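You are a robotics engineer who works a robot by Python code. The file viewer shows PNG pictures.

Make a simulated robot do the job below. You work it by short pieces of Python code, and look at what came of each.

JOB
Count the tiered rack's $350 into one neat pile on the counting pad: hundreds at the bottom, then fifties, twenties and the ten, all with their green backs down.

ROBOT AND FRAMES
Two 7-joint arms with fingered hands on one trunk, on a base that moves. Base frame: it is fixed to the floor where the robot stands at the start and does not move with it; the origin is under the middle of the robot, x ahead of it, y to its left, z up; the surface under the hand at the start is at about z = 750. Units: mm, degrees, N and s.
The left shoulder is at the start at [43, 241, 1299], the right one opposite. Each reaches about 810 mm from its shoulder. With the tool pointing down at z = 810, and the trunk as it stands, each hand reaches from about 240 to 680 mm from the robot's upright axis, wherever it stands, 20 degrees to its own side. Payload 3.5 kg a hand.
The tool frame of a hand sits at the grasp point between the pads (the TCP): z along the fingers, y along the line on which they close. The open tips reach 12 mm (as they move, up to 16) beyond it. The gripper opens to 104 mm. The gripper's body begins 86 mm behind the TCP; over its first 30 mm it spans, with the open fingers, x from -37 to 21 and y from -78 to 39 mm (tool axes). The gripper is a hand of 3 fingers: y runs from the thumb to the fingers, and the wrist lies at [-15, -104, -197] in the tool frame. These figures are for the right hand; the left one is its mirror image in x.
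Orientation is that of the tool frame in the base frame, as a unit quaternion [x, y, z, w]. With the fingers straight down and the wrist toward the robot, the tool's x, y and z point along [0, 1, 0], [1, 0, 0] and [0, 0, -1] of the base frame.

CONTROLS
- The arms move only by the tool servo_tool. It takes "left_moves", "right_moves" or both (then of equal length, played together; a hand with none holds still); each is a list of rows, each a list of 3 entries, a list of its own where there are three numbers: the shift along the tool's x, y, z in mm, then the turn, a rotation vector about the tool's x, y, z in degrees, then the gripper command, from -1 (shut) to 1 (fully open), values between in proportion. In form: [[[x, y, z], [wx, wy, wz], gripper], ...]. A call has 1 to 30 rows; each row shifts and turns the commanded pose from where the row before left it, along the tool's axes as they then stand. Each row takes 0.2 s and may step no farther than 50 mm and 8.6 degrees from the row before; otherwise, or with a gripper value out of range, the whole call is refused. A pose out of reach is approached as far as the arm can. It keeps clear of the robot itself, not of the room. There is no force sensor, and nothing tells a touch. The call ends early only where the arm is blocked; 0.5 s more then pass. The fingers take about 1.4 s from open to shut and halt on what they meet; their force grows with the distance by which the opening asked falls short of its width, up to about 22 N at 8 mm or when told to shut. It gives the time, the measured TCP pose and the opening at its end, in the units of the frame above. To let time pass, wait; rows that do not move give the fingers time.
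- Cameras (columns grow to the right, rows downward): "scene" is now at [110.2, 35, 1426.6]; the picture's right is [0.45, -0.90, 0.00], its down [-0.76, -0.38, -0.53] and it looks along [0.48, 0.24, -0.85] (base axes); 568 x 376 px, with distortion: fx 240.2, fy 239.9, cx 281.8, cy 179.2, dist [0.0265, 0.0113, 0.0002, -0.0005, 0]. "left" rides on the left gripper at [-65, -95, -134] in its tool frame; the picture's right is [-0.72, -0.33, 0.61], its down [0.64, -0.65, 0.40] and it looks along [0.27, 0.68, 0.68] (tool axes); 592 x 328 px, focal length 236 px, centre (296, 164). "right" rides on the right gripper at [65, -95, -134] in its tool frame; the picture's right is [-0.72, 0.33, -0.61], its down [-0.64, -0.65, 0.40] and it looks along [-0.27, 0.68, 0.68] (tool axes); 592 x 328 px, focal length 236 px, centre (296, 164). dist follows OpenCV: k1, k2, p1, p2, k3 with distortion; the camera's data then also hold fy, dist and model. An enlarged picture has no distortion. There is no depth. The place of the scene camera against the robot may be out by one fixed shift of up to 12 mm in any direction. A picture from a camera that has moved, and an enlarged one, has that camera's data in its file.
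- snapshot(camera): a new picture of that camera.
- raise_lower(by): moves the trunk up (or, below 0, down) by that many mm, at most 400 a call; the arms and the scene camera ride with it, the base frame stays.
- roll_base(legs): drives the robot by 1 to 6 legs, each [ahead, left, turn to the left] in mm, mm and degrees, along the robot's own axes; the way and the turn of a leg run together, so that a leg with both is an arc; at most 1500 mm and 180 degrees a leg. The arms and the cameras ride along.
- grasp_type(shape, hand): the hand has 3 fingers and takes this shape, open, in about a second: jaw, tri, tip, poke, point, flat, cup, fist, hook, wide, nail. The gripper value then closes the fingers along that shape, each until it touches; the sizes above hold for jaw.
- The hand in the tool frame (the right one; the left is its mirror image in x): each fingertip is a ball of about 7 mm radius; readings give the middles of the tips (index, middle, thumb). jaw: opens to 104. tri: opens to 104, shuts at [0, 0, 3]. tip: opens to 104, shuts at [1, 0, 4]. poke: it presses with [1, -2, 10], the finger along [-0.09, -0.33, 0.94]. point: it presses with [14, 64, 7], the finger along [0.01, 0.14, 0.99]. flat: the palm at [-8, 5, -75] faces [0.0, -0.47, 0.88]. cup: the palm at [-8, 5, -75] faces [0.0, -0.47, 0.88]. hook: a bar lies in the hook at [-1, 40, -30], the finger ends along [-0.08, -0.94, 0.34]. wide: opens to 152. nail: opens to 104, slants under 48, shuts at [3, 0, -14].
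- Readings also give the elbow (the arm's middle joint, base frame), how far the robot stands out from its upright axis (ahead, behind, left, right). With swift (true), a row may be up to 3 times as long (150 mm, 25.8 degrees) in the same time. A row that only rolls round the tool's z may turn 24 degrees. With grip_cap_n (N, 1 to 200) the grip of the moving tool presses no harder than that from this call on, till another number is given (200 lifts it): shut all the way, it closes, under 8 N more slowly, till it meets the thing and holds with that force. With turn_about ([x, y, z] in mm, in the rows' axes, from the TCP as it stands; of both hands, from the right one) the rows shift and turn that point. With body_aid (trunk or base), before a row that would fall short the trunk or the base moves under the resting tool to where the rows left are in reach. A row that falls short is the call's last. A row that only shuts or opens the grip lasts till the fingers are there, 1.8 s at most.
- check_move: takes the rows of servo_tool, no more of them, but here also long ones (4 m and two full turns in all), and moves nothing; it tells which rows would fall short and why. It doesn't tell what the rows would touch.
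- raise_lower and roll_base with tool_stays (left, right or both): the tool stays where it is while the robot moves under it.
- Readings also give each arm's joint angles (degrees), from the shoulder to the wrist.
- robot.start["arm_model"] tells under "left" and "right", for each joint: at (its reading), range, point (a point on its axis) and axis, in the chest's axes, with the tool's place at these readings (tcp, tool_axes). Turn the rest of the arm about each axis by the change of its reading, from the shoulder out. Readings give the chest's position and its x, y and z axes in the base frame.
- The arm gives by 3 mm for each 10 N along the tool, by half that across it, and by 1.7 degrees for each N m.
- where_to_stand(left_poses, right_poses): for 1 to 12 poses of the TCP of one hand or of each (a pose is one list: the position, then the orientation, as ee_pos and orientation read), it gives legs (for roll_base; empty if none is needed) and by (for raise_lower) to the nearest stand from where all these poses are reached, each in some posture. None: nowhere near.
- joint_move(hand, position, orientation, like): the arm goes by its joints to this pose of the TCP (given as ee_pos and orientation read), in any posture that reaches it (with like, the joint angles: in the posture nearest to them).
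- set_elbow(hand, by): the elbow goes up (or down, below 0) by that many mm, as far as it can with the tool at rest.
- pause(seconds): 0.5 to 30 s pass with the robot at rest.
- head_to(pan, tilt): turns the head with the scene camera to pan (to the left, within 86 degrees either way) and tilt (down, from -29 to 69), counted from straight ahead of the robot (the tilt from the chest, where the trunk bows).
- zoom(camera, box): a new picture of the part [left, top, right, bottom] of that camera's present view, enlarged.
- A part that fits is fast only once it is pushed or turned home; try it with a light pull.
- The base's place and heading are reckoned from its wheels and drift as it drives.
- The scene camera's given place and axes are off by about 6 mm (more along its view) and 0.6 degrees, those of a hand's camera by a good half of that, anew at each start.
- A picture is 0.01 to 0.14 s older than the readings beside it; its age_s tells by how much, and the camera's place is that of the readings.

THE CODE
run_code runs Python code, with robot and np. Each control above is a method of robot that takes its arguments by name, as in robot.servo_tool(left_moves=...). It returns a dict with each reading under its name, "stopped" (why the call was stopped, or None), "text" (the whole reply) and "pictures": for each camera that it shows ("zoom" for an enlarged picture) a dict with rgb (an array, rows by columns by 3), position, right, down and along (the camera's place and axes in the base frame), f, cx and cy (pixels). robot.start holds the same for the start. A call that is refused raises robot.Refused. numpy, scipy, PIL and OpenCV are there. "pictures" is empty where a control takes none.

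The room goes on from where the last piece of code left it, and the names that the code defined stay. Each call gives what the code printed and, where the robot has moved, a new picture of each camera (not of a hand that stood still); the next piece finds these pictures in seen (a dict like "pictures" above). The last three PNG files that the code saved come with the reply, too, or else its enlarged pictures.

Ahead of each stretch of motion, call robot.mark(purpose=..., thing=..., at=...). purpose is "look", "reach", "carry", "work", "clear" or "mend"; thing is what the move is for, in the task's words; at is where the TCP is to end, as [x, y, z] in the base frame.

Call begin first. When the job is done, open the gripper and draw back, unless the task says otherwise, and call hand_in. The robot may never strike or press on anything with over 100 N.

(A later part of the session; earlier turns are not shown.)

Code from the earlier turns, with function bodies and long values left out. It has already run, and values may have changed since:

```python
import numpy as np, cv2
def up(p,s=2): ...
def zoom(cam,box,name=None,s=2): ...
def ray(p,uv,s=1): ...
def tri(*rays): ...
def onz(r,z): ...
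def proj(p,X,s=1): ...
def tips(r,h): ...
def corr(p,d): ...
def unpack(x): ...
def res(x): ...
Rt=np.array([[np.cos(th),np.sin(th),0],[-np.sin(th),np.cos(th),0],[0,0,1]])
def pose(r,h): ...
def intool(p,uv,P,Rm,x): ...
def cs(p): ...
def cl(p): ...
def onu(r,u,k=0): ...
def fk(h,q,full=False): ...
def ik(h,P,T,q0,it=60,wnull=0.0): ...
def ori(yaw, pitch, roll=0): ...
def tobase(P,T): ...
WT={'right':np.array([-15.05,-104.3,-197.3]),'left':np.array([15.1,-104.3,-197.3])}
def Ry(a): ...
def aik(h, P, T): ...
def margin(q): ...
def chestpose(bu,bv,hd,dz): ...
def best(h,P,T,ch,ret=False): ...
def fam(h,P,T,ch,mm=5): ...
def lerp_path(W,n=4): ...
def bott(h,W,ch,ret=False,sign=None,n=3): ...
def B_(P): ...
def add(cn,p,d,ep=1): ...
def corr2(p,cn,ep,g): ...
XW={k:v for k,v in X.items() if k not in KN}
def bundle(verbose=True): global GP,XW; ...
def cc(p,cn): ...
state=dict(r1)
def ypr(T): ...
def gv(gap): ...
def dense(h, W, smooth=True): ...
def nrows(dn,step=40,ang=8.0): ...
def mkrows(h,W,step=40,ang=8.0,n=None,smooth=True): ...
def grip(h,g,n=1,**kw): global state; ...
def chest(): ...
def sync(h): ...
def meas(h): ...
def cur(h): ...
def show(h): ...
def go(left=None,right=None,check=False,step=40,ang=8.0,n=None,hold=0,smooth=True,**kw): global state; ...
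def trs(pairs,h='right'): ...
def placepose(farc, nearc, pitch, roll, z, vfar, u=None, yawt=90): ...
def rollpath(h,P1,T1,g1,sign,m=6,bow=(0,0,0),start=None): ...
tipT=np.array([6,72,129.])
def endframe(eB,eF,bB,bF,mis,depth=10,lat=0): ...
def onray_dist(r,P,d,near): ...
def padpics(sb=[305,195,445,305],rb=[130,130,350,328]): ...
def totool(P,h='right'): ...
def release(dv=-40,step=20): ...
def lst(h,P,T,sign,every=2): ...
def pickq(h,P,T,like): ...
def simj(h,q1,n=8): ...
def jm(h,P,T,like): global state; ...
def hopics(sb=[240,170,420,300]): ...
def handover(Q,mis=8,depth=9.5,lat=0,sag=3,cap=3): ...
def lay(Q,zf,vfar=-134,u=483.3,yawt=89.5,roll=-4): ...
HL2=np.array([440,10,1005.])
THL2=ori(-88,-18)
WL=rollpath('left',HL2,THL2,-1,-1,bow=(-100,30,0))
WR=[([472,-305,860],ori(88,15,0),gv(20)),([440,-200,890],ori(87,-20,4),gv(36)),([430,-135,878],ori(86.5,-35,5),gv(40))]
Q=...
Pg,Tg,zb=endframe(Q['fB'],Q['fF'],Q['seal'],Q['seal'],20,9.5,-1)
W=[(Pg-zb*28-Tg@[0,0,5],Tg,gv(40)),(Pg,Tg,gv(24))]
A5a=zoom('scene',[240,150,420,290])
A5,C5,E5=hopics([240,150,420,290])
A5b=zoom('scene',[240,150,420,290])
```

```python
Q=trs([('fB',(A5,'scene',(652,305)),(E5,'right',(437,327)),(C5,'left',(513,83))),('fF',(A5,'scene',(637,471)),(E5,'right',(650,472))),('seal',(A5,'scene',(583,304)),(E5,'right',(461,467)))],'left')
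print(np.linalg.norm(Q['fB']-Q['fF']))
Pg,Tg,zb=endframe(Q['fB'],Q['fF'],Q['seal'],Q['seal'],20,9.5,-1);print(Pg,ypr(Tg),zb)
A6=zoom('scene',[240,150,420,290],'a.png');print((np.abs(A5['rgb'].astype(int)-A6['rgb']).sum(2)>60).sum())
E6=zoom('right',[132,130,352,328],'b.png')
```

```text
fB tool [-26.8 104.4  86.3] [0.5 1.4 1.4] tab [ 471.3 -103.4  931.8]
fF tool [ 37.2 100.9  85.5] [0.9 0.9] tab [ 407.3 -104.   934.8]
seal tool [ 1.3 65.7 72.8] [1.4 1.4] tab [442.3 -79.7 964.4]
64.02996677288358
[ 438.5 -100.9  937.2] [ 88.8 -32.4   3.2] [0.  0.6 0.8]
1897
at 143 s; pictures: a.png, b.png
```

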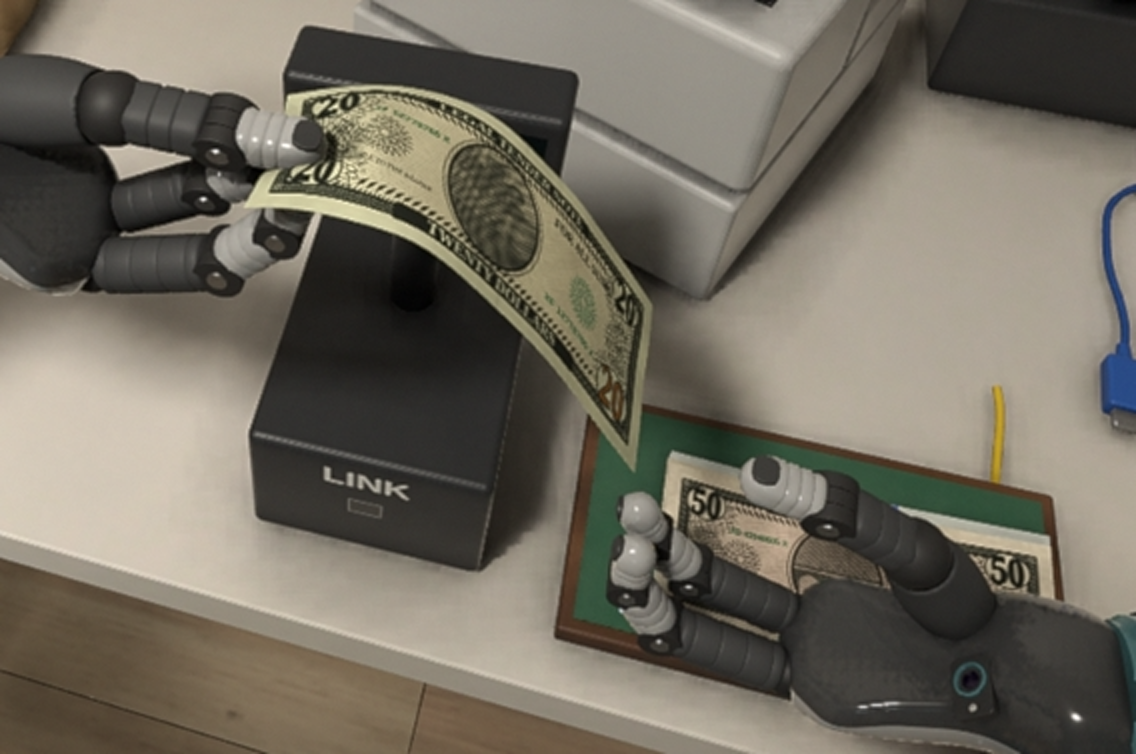

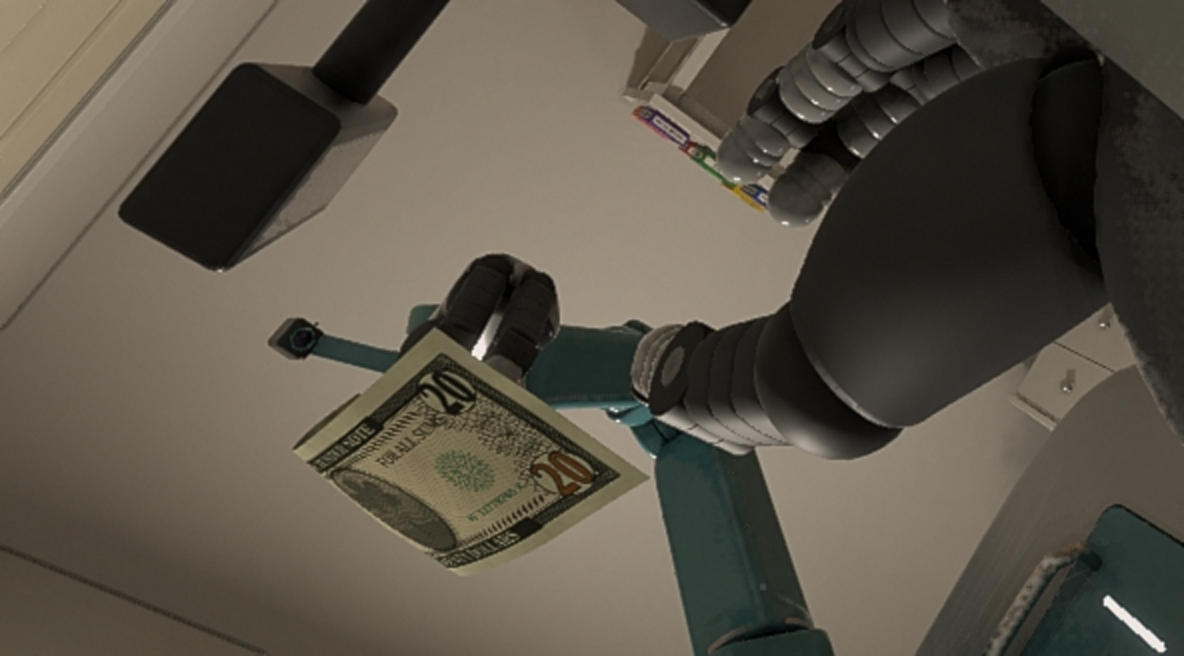

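```python
robot.mark(purpose='reach',thing='the free end of the first twenty',at=B_(Pg))
W=[(Pg-zb*28-Tg@[0,0,5],Tg,gv(40)),(Pg,Tg,gv(24))]
r=go(right=W,step=18,grip_cap_n=3,hold=1)
r=grip('right',-1,2,grip_cap_n=3)
A5,C5,E5=hopics([240,150,420,290])
```

```text
right P [439.3 -99.7 936.6] err [ 0.9  1.2 -0.6] ypr [ 88.5 -32.3   3. ] gap 25.7 q [53, 47, -73, 104, -28, 35, -99] elb [ 250. -532.  988.]
right P [439.4 -99.8 936.5] err [ 0.9  1.1 -0.7] ypr [ 88.5 -32.3   3. ] gap 0.0 q [53, 47, -73, 104, -28, 35, -99] elb [ 250. -532.  988.]
[[7.2, 3.8, 4.8], [-12.1, 0.9, 5.0], [0.0, -7.3, 5.2]] None
at 149 s; pictures: scene, right, a.png, b.png, c.png
```

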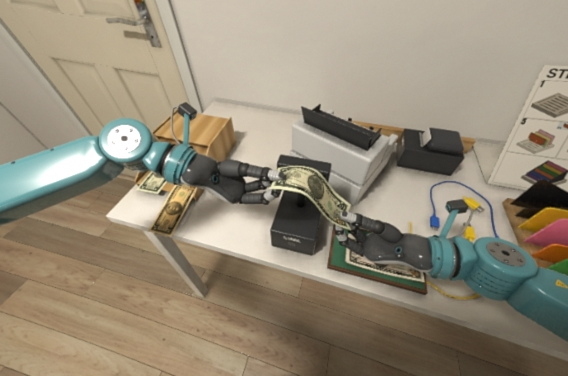

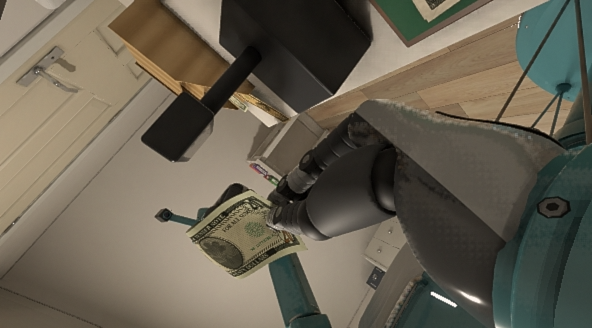

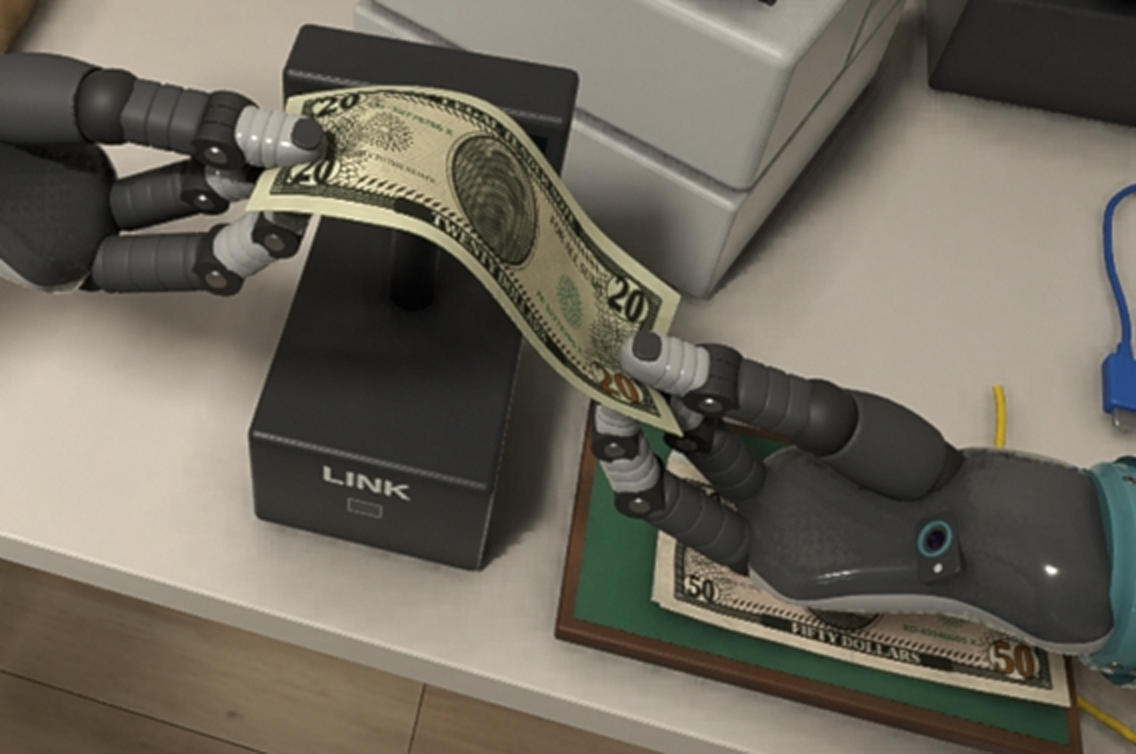

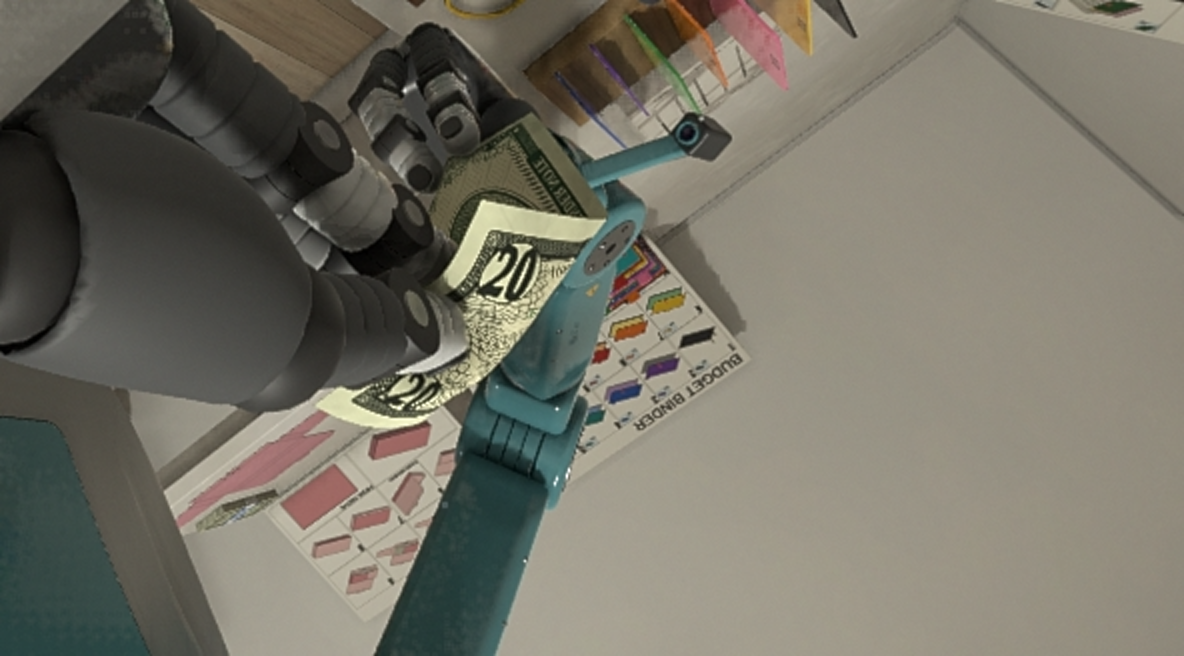

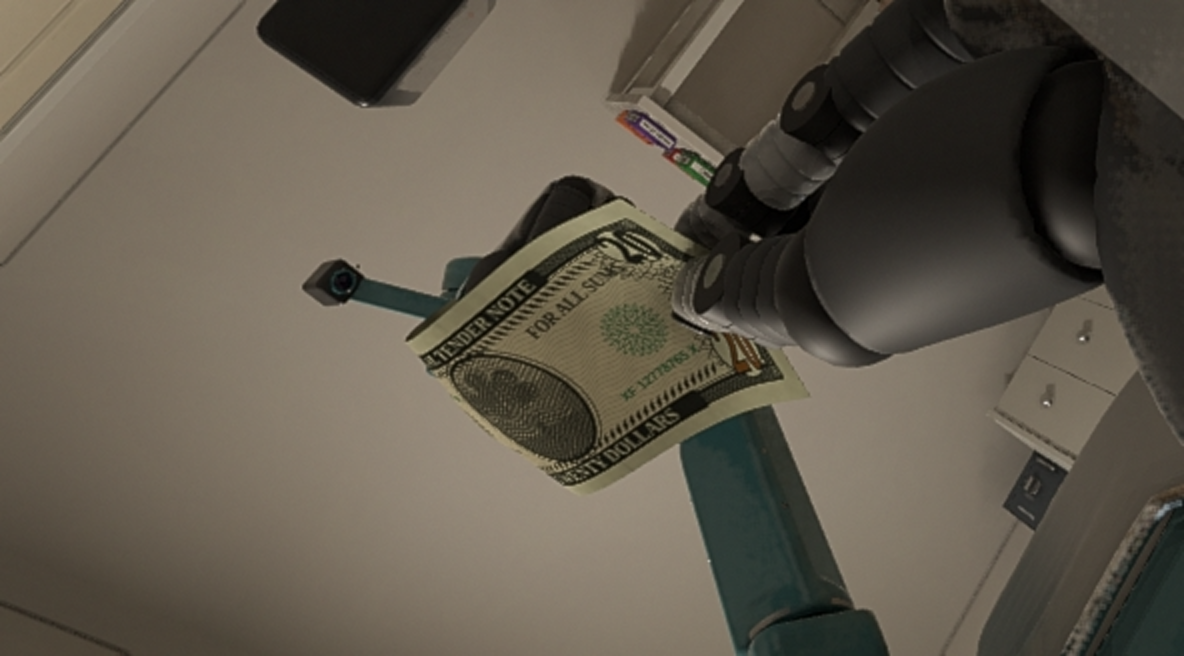

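```python
EL20=Rt@(XW['L20l']+XW['L20r'])/2;d=Rt@(XW['L20l']-XW['L20r']);print(EL20,np.degrees(np.arctan2(-d[0],d[1])))
robot.mark(purpose='carry',thing='the first twenty, onto the pile',at=B_([484,-282,794]))
r=grip('left',gv(28),1)
P,T=cur('left');Tp=ori(-1.7,32,180);s0=(P+[0,60,-10],T)
WL=[(s0[0],T,gv(26))]+rollpath('left',[450,EL20[1],835],Tp,gv(14),1,bow=(-10,0,10),start=s0)+[([EL20[0]-19,EL20[1],787],Tp,gv(14))]
for P_,T_,g in WL: print(np.round(P_),ypr(T_).round(),'cam',(P_+T_@[-65,-95,-134]).round())
WR=[([447,-155,915],ori(88,-14,1),-1),([482,-268,846],ori(88,17,-4),-1)]
if go(left=WL,right=WR,check=True): r=go(left=WL,right=WR,step=40,hold=1)
A7,E7=padpics();A9=zoom('scene',[110,150,220,235],'c.png')
```

```text
[498.2 408.4 769.7] -1.5769484852674645
left P [ 440.1    9.8 1004.3] err [ 0.1 -0.2 -0.7] ypr [-87.9 -18.    0.3] gap 28.0 q [44, 61, -44, 118, 125, -49, 116] elb [ 200.  407. 1026.]
[[-6.1, 21.1, 3.6], [11.5, 21.3, 3.8], [-0.4, -21.5, 3.2]] None
turn 167
[440.  70. 995.] [-88. -18.   0.] cam [ 499.  229. 1044.]
[441.  99. 980.] [-92. -15.  32.] cam [ 451.  257. 1058.]
[441. 136. 957.] [-91.  -4.  61.] cam [ 391.  277. 1051.]
[447. 182. 927.] [-81.  11.  88.] cam [ 336.  286. 1019.]
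[454. 243. 894.] [-62.  24. 116.] cam [300. 292. 964.]
[459. 319. 862.] [-35.  32. 147.] cam [286. 309. 896.]
[450. 408. 835.] [ -2.  32. 180.] cam [284. 348. 825.]
[479. 408. 787.] [ -2.  32. 180.] cam [313. 348. 777.]
27 rows; every row is in reach
left P [478.7 403.5 788.8] err [-0.5 -4.8  1.8] ypr [ -1.8  31.7 179.9] gap 14.8 q [1, 11, 44, 84, 116, -48, -102] elb [ 67. 230. 857.]
  RESYNC time: 156.5
left_ee_pos: [334.3, 529.4, 788.8]
left_orientation: [0.526, 0.697, 0.388, 0.294]
left_finger_gap: 14.8
left_shape: jaw
left_fingertips: [[-5.5, 13.6, 3.9], [11.0, 14.4, 3.5], [0.6, -14.8, [-0.1  4.1 -2.4]
right P [ 482.7 -268.3  846.3] err [ 0.7 -0.3  0.3] ypr [87.7 17.  -4.1] gap 0.0 q [86, 63, -99, 105, -71, 45, -64] elb [ 248. -588. 1100.]
at 157 s; pictures: scene, right, left, a.png, b.png, c.png
```

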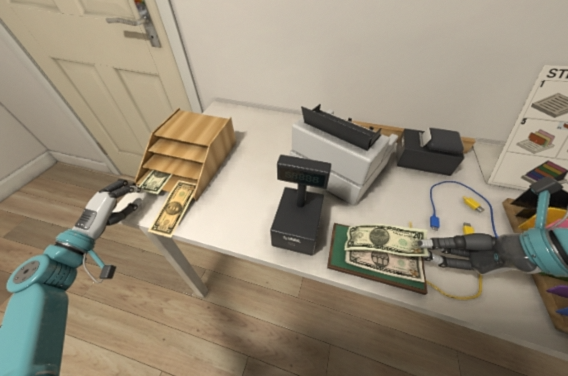

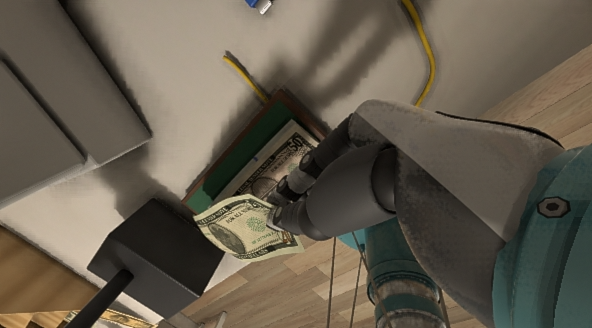

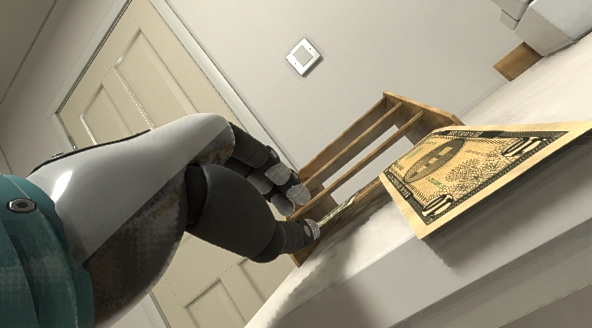

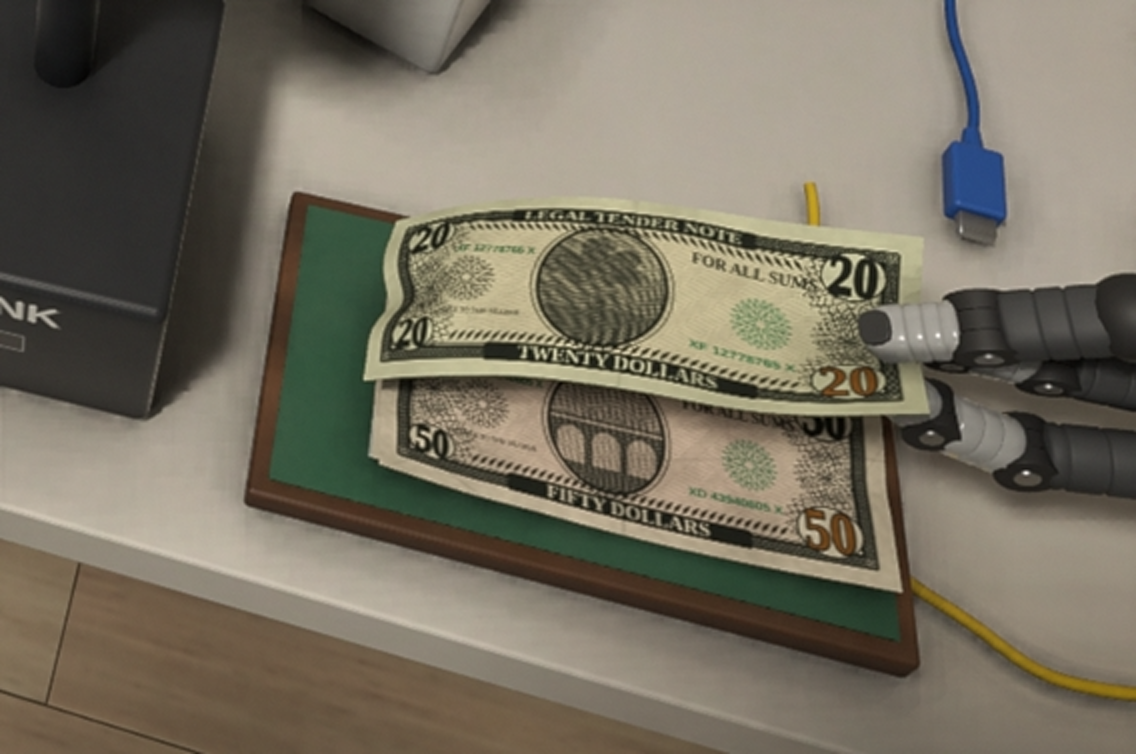

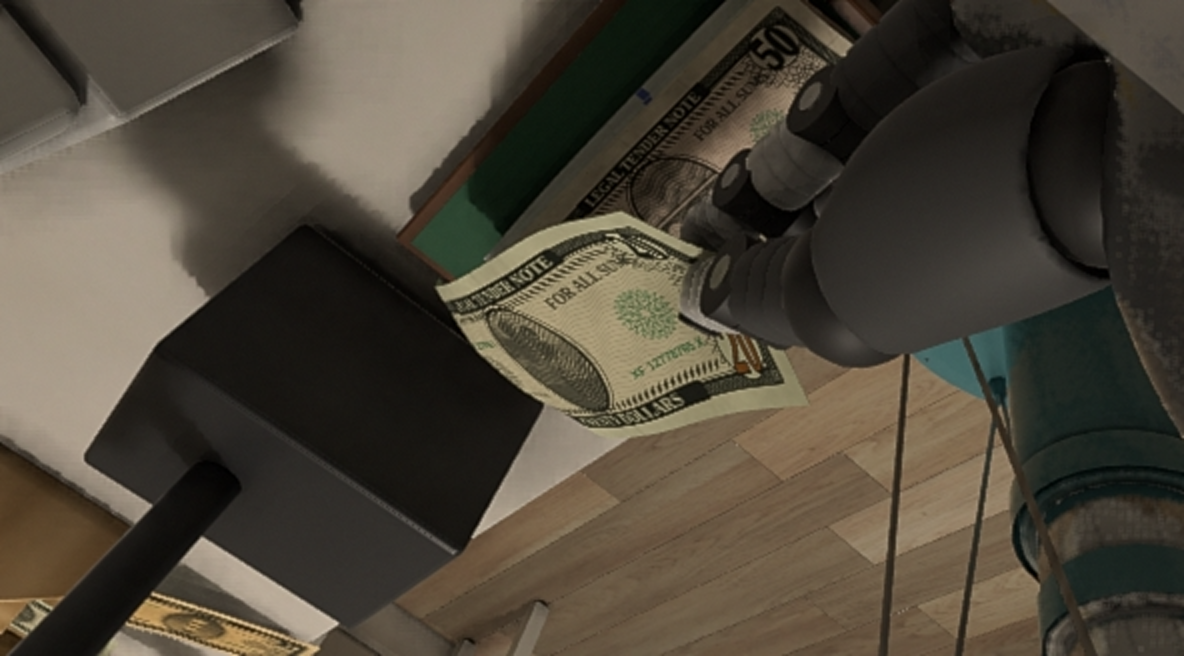

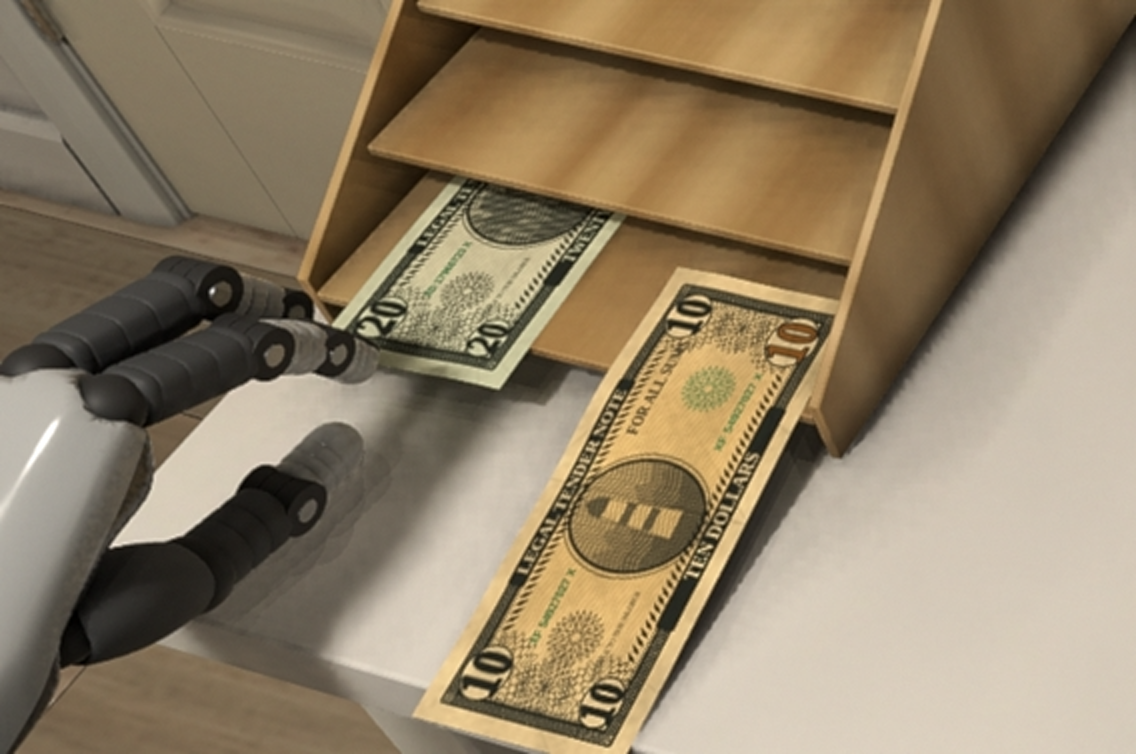

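```python
Q=trs([('nearB',(A7,'scene',(922,238)),(E7,'right',(622,211))),('nearF',(A7,'scene',(929,414)),(E7,'right',(807,405))),('oval',(A7,'scene',(603,285)),(E7,'right',(546,359))),('seal',(A7,'scene',(760,323)),(E7,'right',(645,312)))])
for z in (785,795,805,815):
    b=Rt@onz(ray(cc(A7,'scene'),(393,221),2),z);f=Rt@onz(ray(cc(A7,'scene'),(362,379),2),z+3);print(z,b,f,np.linalg.norm(b-f),np.linalg.norm((b+f)/2-Q['oval']))
print('L20',Rt@onz(ray(cc(A9,'scene'),(499,390),2),770),Rt@onz(ray(cc(A9,'scene'),(627,214),2),770.5),Rt@onz(ray(cc(A9,'scene'),(530,348),2),770))
C9=zoom('left',[280,165,400,250],'c.png')
```

```text
nearB tool [ 28.2 -13.5  -4.1] [1.3 1.3] tab [ 509.8 -268.8  862.3]
nearF tool [-28.5 -20.4  -0.6] [2. 2.] tab [ 453.  -262.4  863.9]
oval tool [  3.8 -12.1  79.9] [1.3 1.3] tab [ 488.7 -188.4  834.8]
seal tool [-0.1 -5.7 37.7] [1.2 1.2] tab [ 483.6 -230.6  840.8]
785 [ 526.2 -133.7  785. ] [ 463.6 -128.4  788. ] 62.937815198588375 75.2858273637252
795 [ 519.7 -132.2  795. ] [ 458.3 -127.   798. ] 61.70762898595204 70.17307597341762
805 [ 513.1 -130.8  805. ] [ 452.9 -125.7  808. ] 60.47750136872784 66.75013917108701
815 [ 506.5 -129.4  815. ] [ 447.5 -124.4  818. ] 59.24743599668543 65.28336131975722
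L20 [507.8 373.2 770. ] [583.7 375.8 770.5] [525.  373.8 770. ]
at 157 s; pictures: c.png
```

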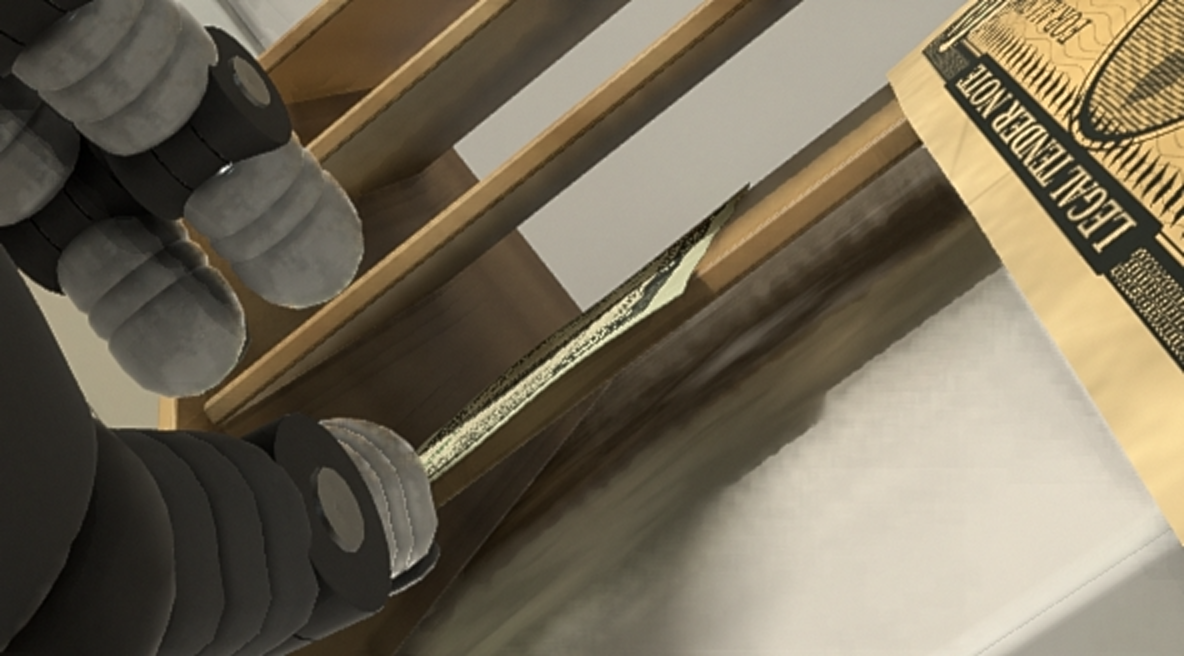

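```python
farc=totool(np.array([494.5,-131,786.5]));nearc=totool((Q['nearB']+Q['nearF'])/2)*[1,.5,1];print(farc,nearc)
P1,T1=placepose(farc,nearc,9,-4,816,-133.5,u=484,yawt=89.8);print(P1,ypr(T1),P1+T1@farc)
P2=np.array([P1[0],-282.5,795]);T2=ori(ypr(T1)[0]+0.3,29,-4)
r=go(right=[(P1+[0,0,14],T1,-1),(P1,T1,-1),((P1+P2)/2,ori(ypr(T1)[0],18,-4),-1),(P2,T2,-1)],step=9,ang=4,hold=1)
A7,E7=padpics()
```

```text
[  5.2  17.4 149.1] [-0.1 -8.5 -2.4]
[ 484.2 -278.3  816. ] [92.6  9.  -4. ] [ 484.  -133.5  775.9]
right P [ 486.  -281.5  795.9] err [1.8 1.  0.9] ypr [92.1 28.6 -4.6] gap 0.0 q [88, 57, -106, 100, -82, 48, -60] elb [ 273. -570. 1103.]
at 159 s; pictures: scene, right, a.png, b.png
```

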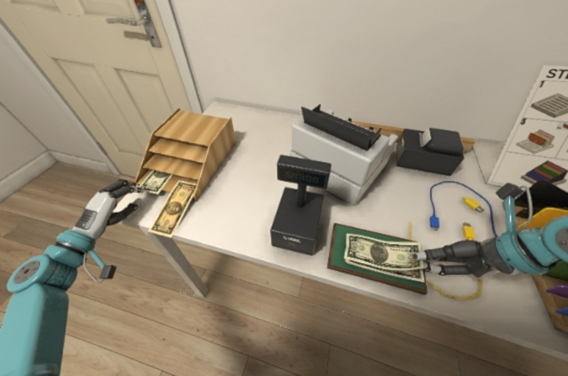

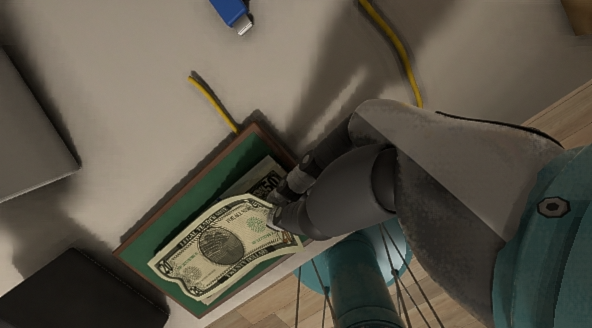

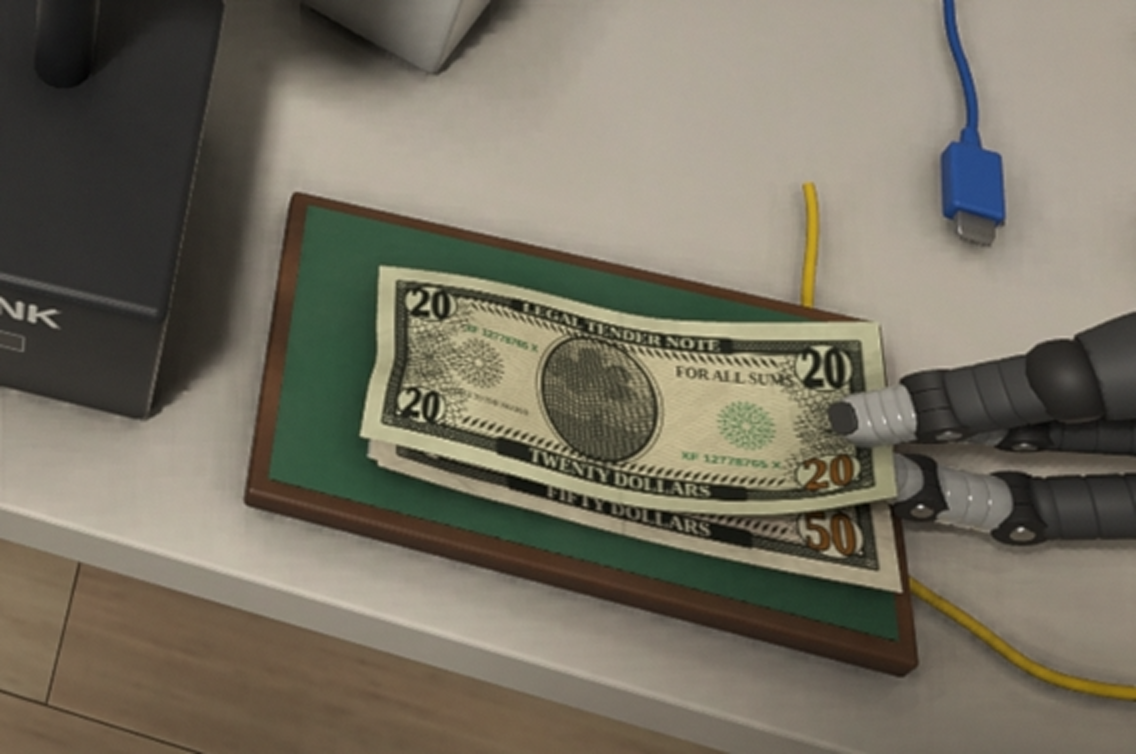

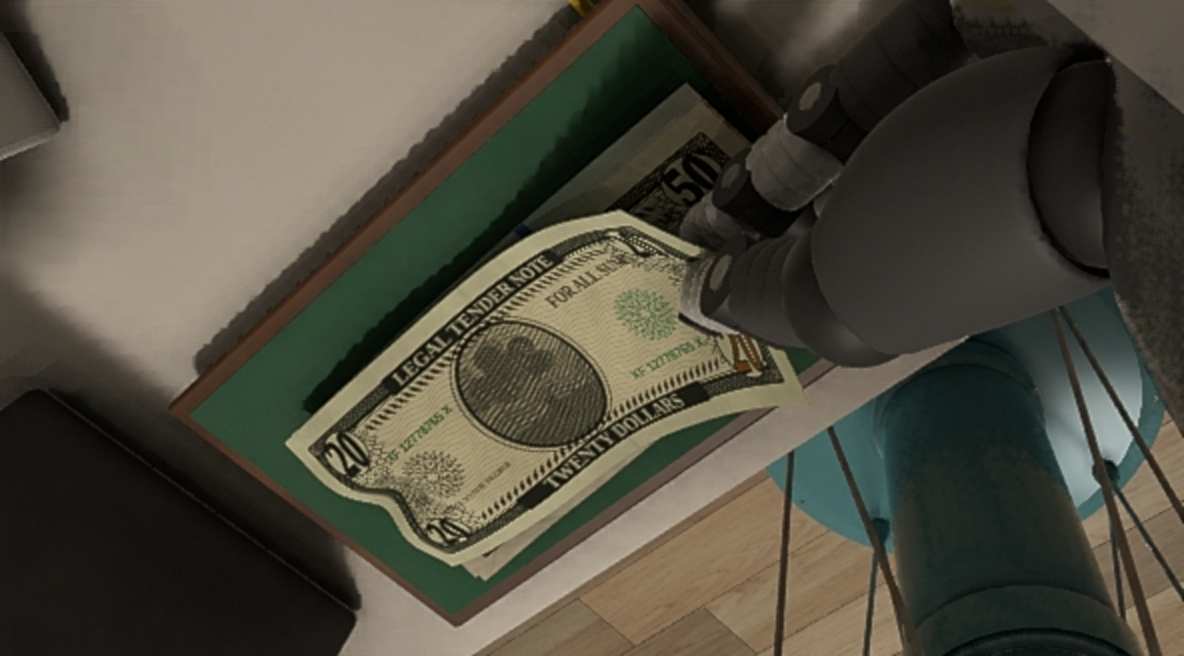

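```python
Q=trs([('farB',(A7,'scene',(379,266)),(E7,'right',(284,442))),('farF',(A7,'scene',(359,436)),(E7,'right',(455,566))),('nearB',(A7,'scene',(879,324)),(E7,'right',(621,210))),('nearF',(A7,'scene',(896,497)),(E7,'right',(807,404))),('oval',(A7,'scene',(600,398)),(E7,'right',(531,383))),('ros',(A7,'scene',(478,363)),(E7,'right',(431,481)))])
```

```text
farB tool [ 40.  -46.4 141.7] [0.6 0.6] tab [ 516.7 -132.2  771.4]
farF tool [-22.8 -51.3 145.1] [0.3 0.3] tab [ 453.7 -131.7  769.6]
nearB tool [ 27.8 -10.9  -4.6] [1.2 1.2] tab [ 512.8 -278.3  809.5]
nearF tool [-29.  -18.   -1.4] [1.4 1.4] tab [ 455.4 -276.4  810.3]
oval tool [  3.4 -17.6  77.8] [1.2 1.2] tab [ 485.2 -204.7  774.3]
ros tool [  5.2 -42.4 109.6] [0.8 0.8] tab [ 483.5 -164.9  780.9]
at 159 s; pictures: none, as the robot has not moved
```

```python
print(cur('right'), cur('left'))
```

```text
(array([ 484.2, -282.5,  795. ]), array([[ 1. ,  0.1, -0. ],
       [ 0.1, -0.5,  0.9],
       [ 0.1, -0.9, -0.5]])) (array([478.6, 407.7, 786.4]), array([[ 0. ,  0.5,  0.9],
       [ 1. , -0. , -0. ],
       [-0. ,  0.9, -0.5]]))
at 159 s; pictures: none, as the robot has not moved
```

```python
P,T=cur('right')
robot.mark(purpose='clear',thing='first twenty on the pile',at=B_(P+[0,-42,9]))
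W=[(P+[0,-1.5,4],T,-1),(P+[0,-1.5,8.5],T,gv(11))]
go(right=W,step=4.6,hold=1,smooth=False)
go(right=[(P+[0,-42,9],T,gv(11))],step=14,hold=1)
A8,E8=padpics(rb=[110,130,330,328])
```

```text
right P [ 484.  -281.9  803.8] err [-0.1  2.1  0.3] ypr [92.  28.6 -4.5] gap 11.3 q [89, 58, -106, 101, -81, 49, -60] elb [ 271. -569. 1102.]
right P [ 484.2 -324.1  804. ] err [-0.   0.4  0. ] ypr [92.  28.6 -4.5] gap 11.2 q [88, 62, -104, 99, -77, 51, -68] elb [ 251. -586. 1105.]
at 162 s; pictures: scene, right, a.png, b.png
```

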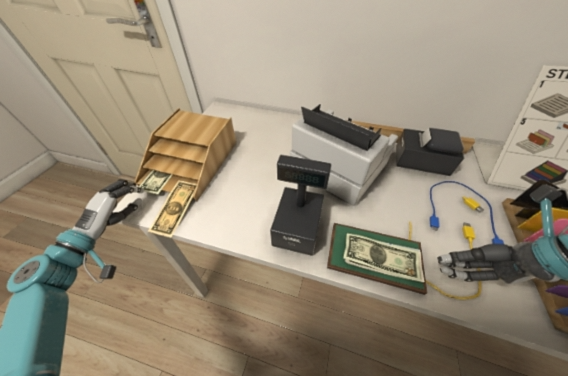

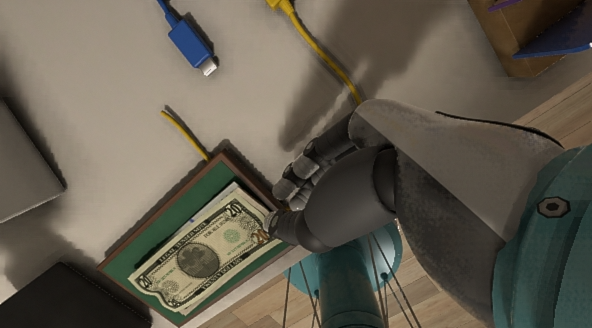

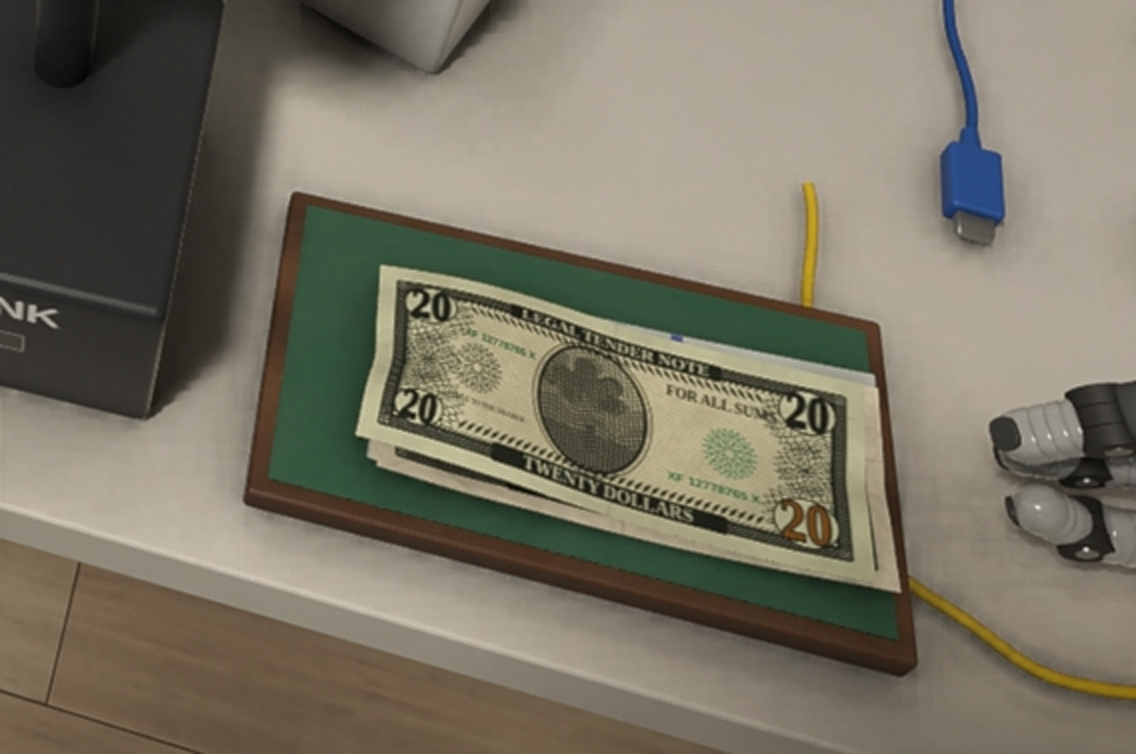

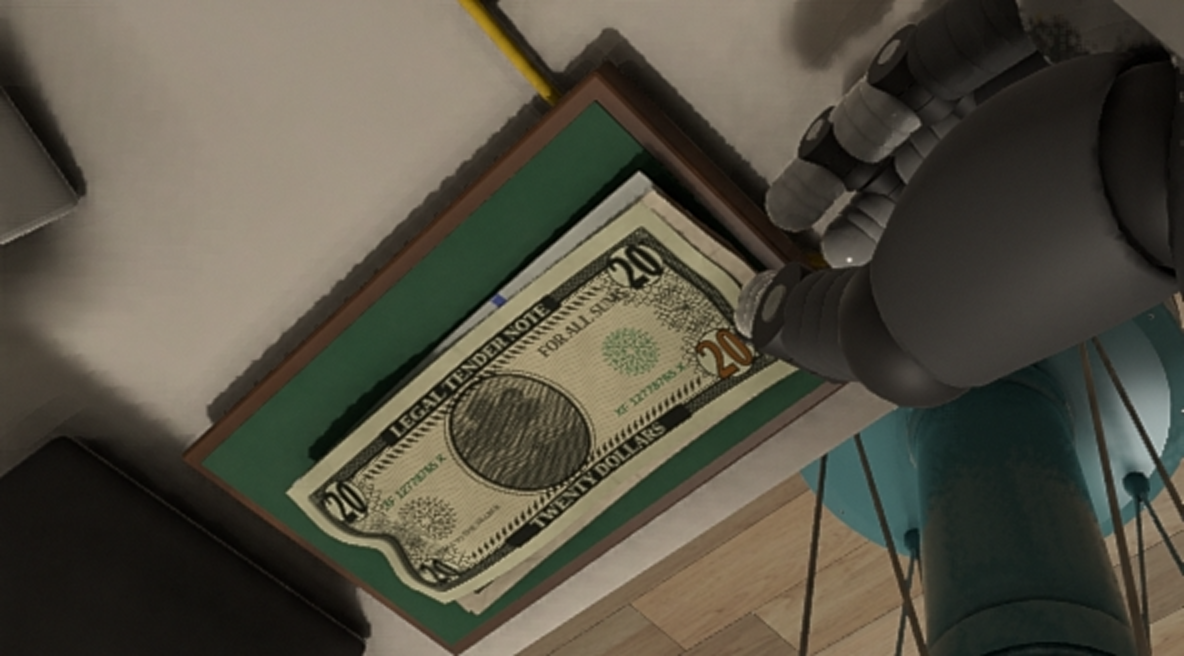

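```python
Q=trs([('farB',(A8,'scene',(380,266)),(E8,'right',(287,492))),('farF',(A8,'scene',(357,436)),(E8,'right',(447,604))),('nearB',(A8,'scene',(862,394)),(E8,'right',(642,200))),('b1 nearB',(A8,'scene',(876,374)),(E8,'right',(640,172)))])
A=zoom('scene',[110,150,220,250],'a.png');C=zoom('left',[200,100,460,328],'b.png')
print(meas('left'))
```

```text
farB tool [ 43.5 -60.1 182.1] [0.4 0.4] tab [ 516.1 -132.7  772.4]
farF tool [-18.8 -64.9 186.5] [0.4 0.4] tab [ 453.5 -131.   770.1]
nearB tool [27.4 14.9 46.8] [1.9 1.9] tab [ 511.4 -288.1  770.4]
b1 nearB tool [33.9 17.  41.5] [0.7 0.7] tab [ 518.2 -293.3  771.6]
(array([478.7, 403.7, 788.8]), array([[ 0. ,  0.5,  0.8],
       [ 1. , -0. , -0. ],
       [-0. ,  0.8, -0.5]]))
at 162 s; pictures: a.png, b.png
```

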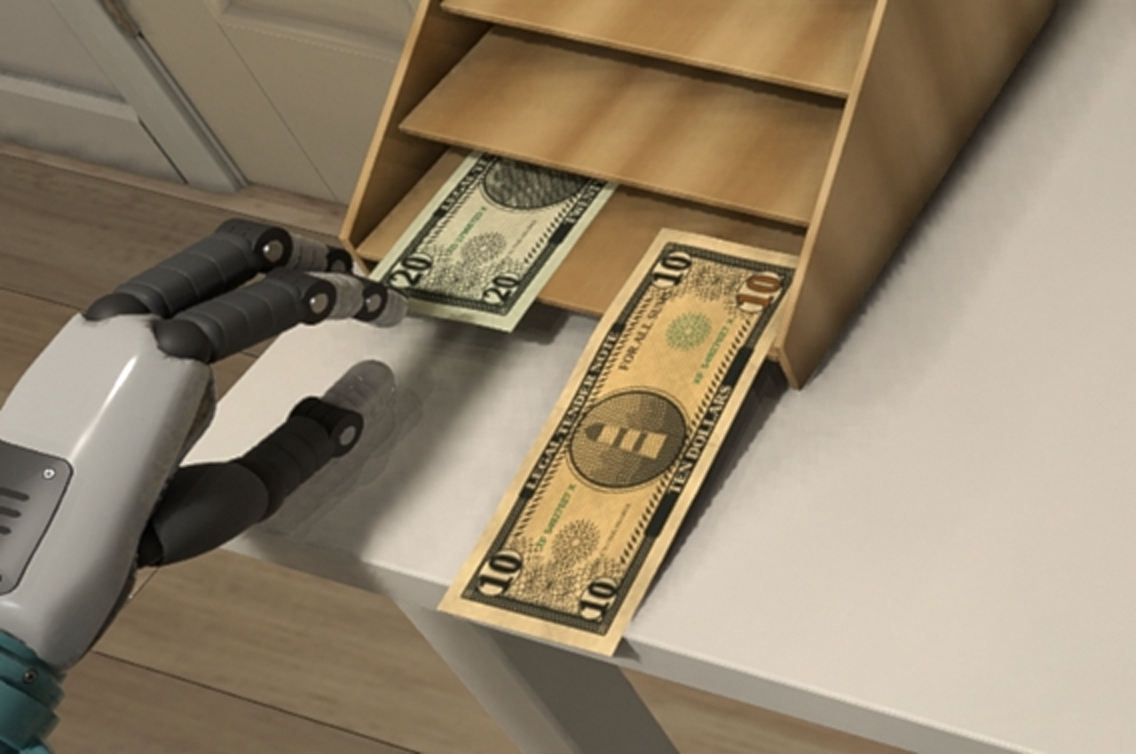

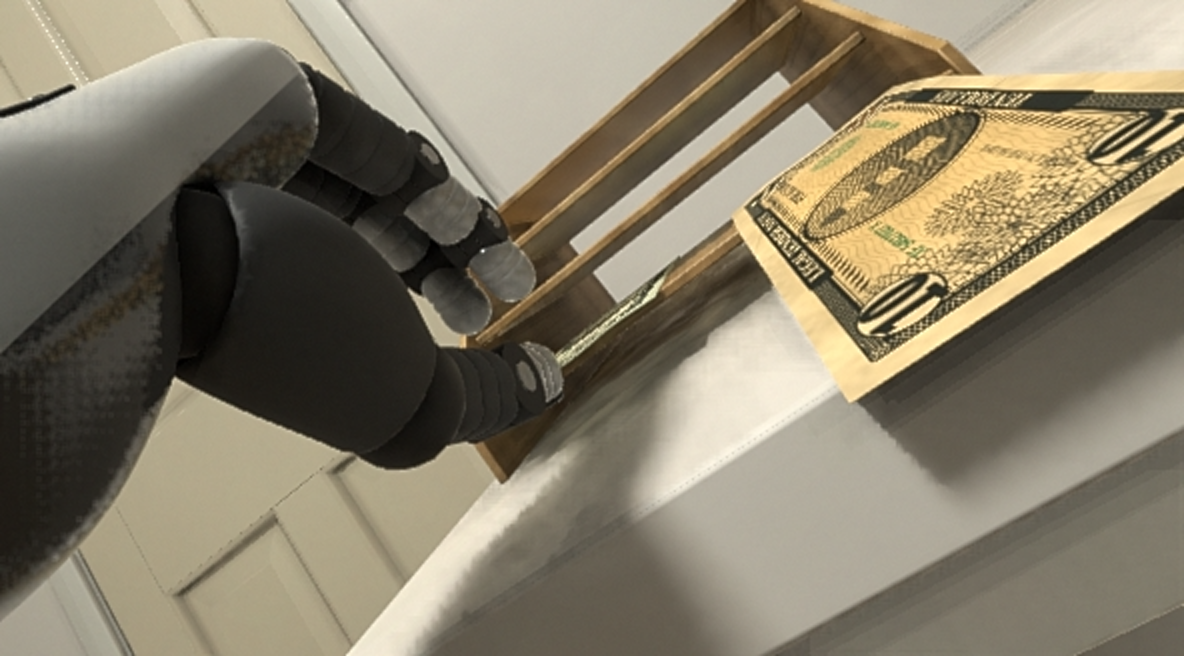

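```python
Tp=ori(-1.7,32,180)
robot.mark(purpose='reach',thing='second twenty in the rack',at=B_(np.array([518,406,776.])))
W=[(np.array([492,407,777.]),Tp,gv(14)),(np.array([501,407,775.3]),Tp,gv(14))]
assert go(left=W,check=True)
go(left=W,step=10,hold=1)
print(meas('left')[0], (Rt@tips(state,'left').T).T)
A=zoom('scene',[110,150,220,250],'a.png');C=zoom('left',[380,120,520,250],'b.png')
```

```text
1 rows; every row is in reach
left P [498.9 406.  776. ] err [-2.1 -1.   0.7] ypr [  -1.5   32.1 -180. ] gap 14.8 q [5, 12, 43, 78, 115, -48, -105] elb [ 88. 230. 855.]
[498.9 406.  776. ] [[509.3 400.3 785.5]
 [509.8 416.8 786.3]
 [493.4 406.8 762. ]]
at 163 s; pictures: scene, left, a.png, b.png
```

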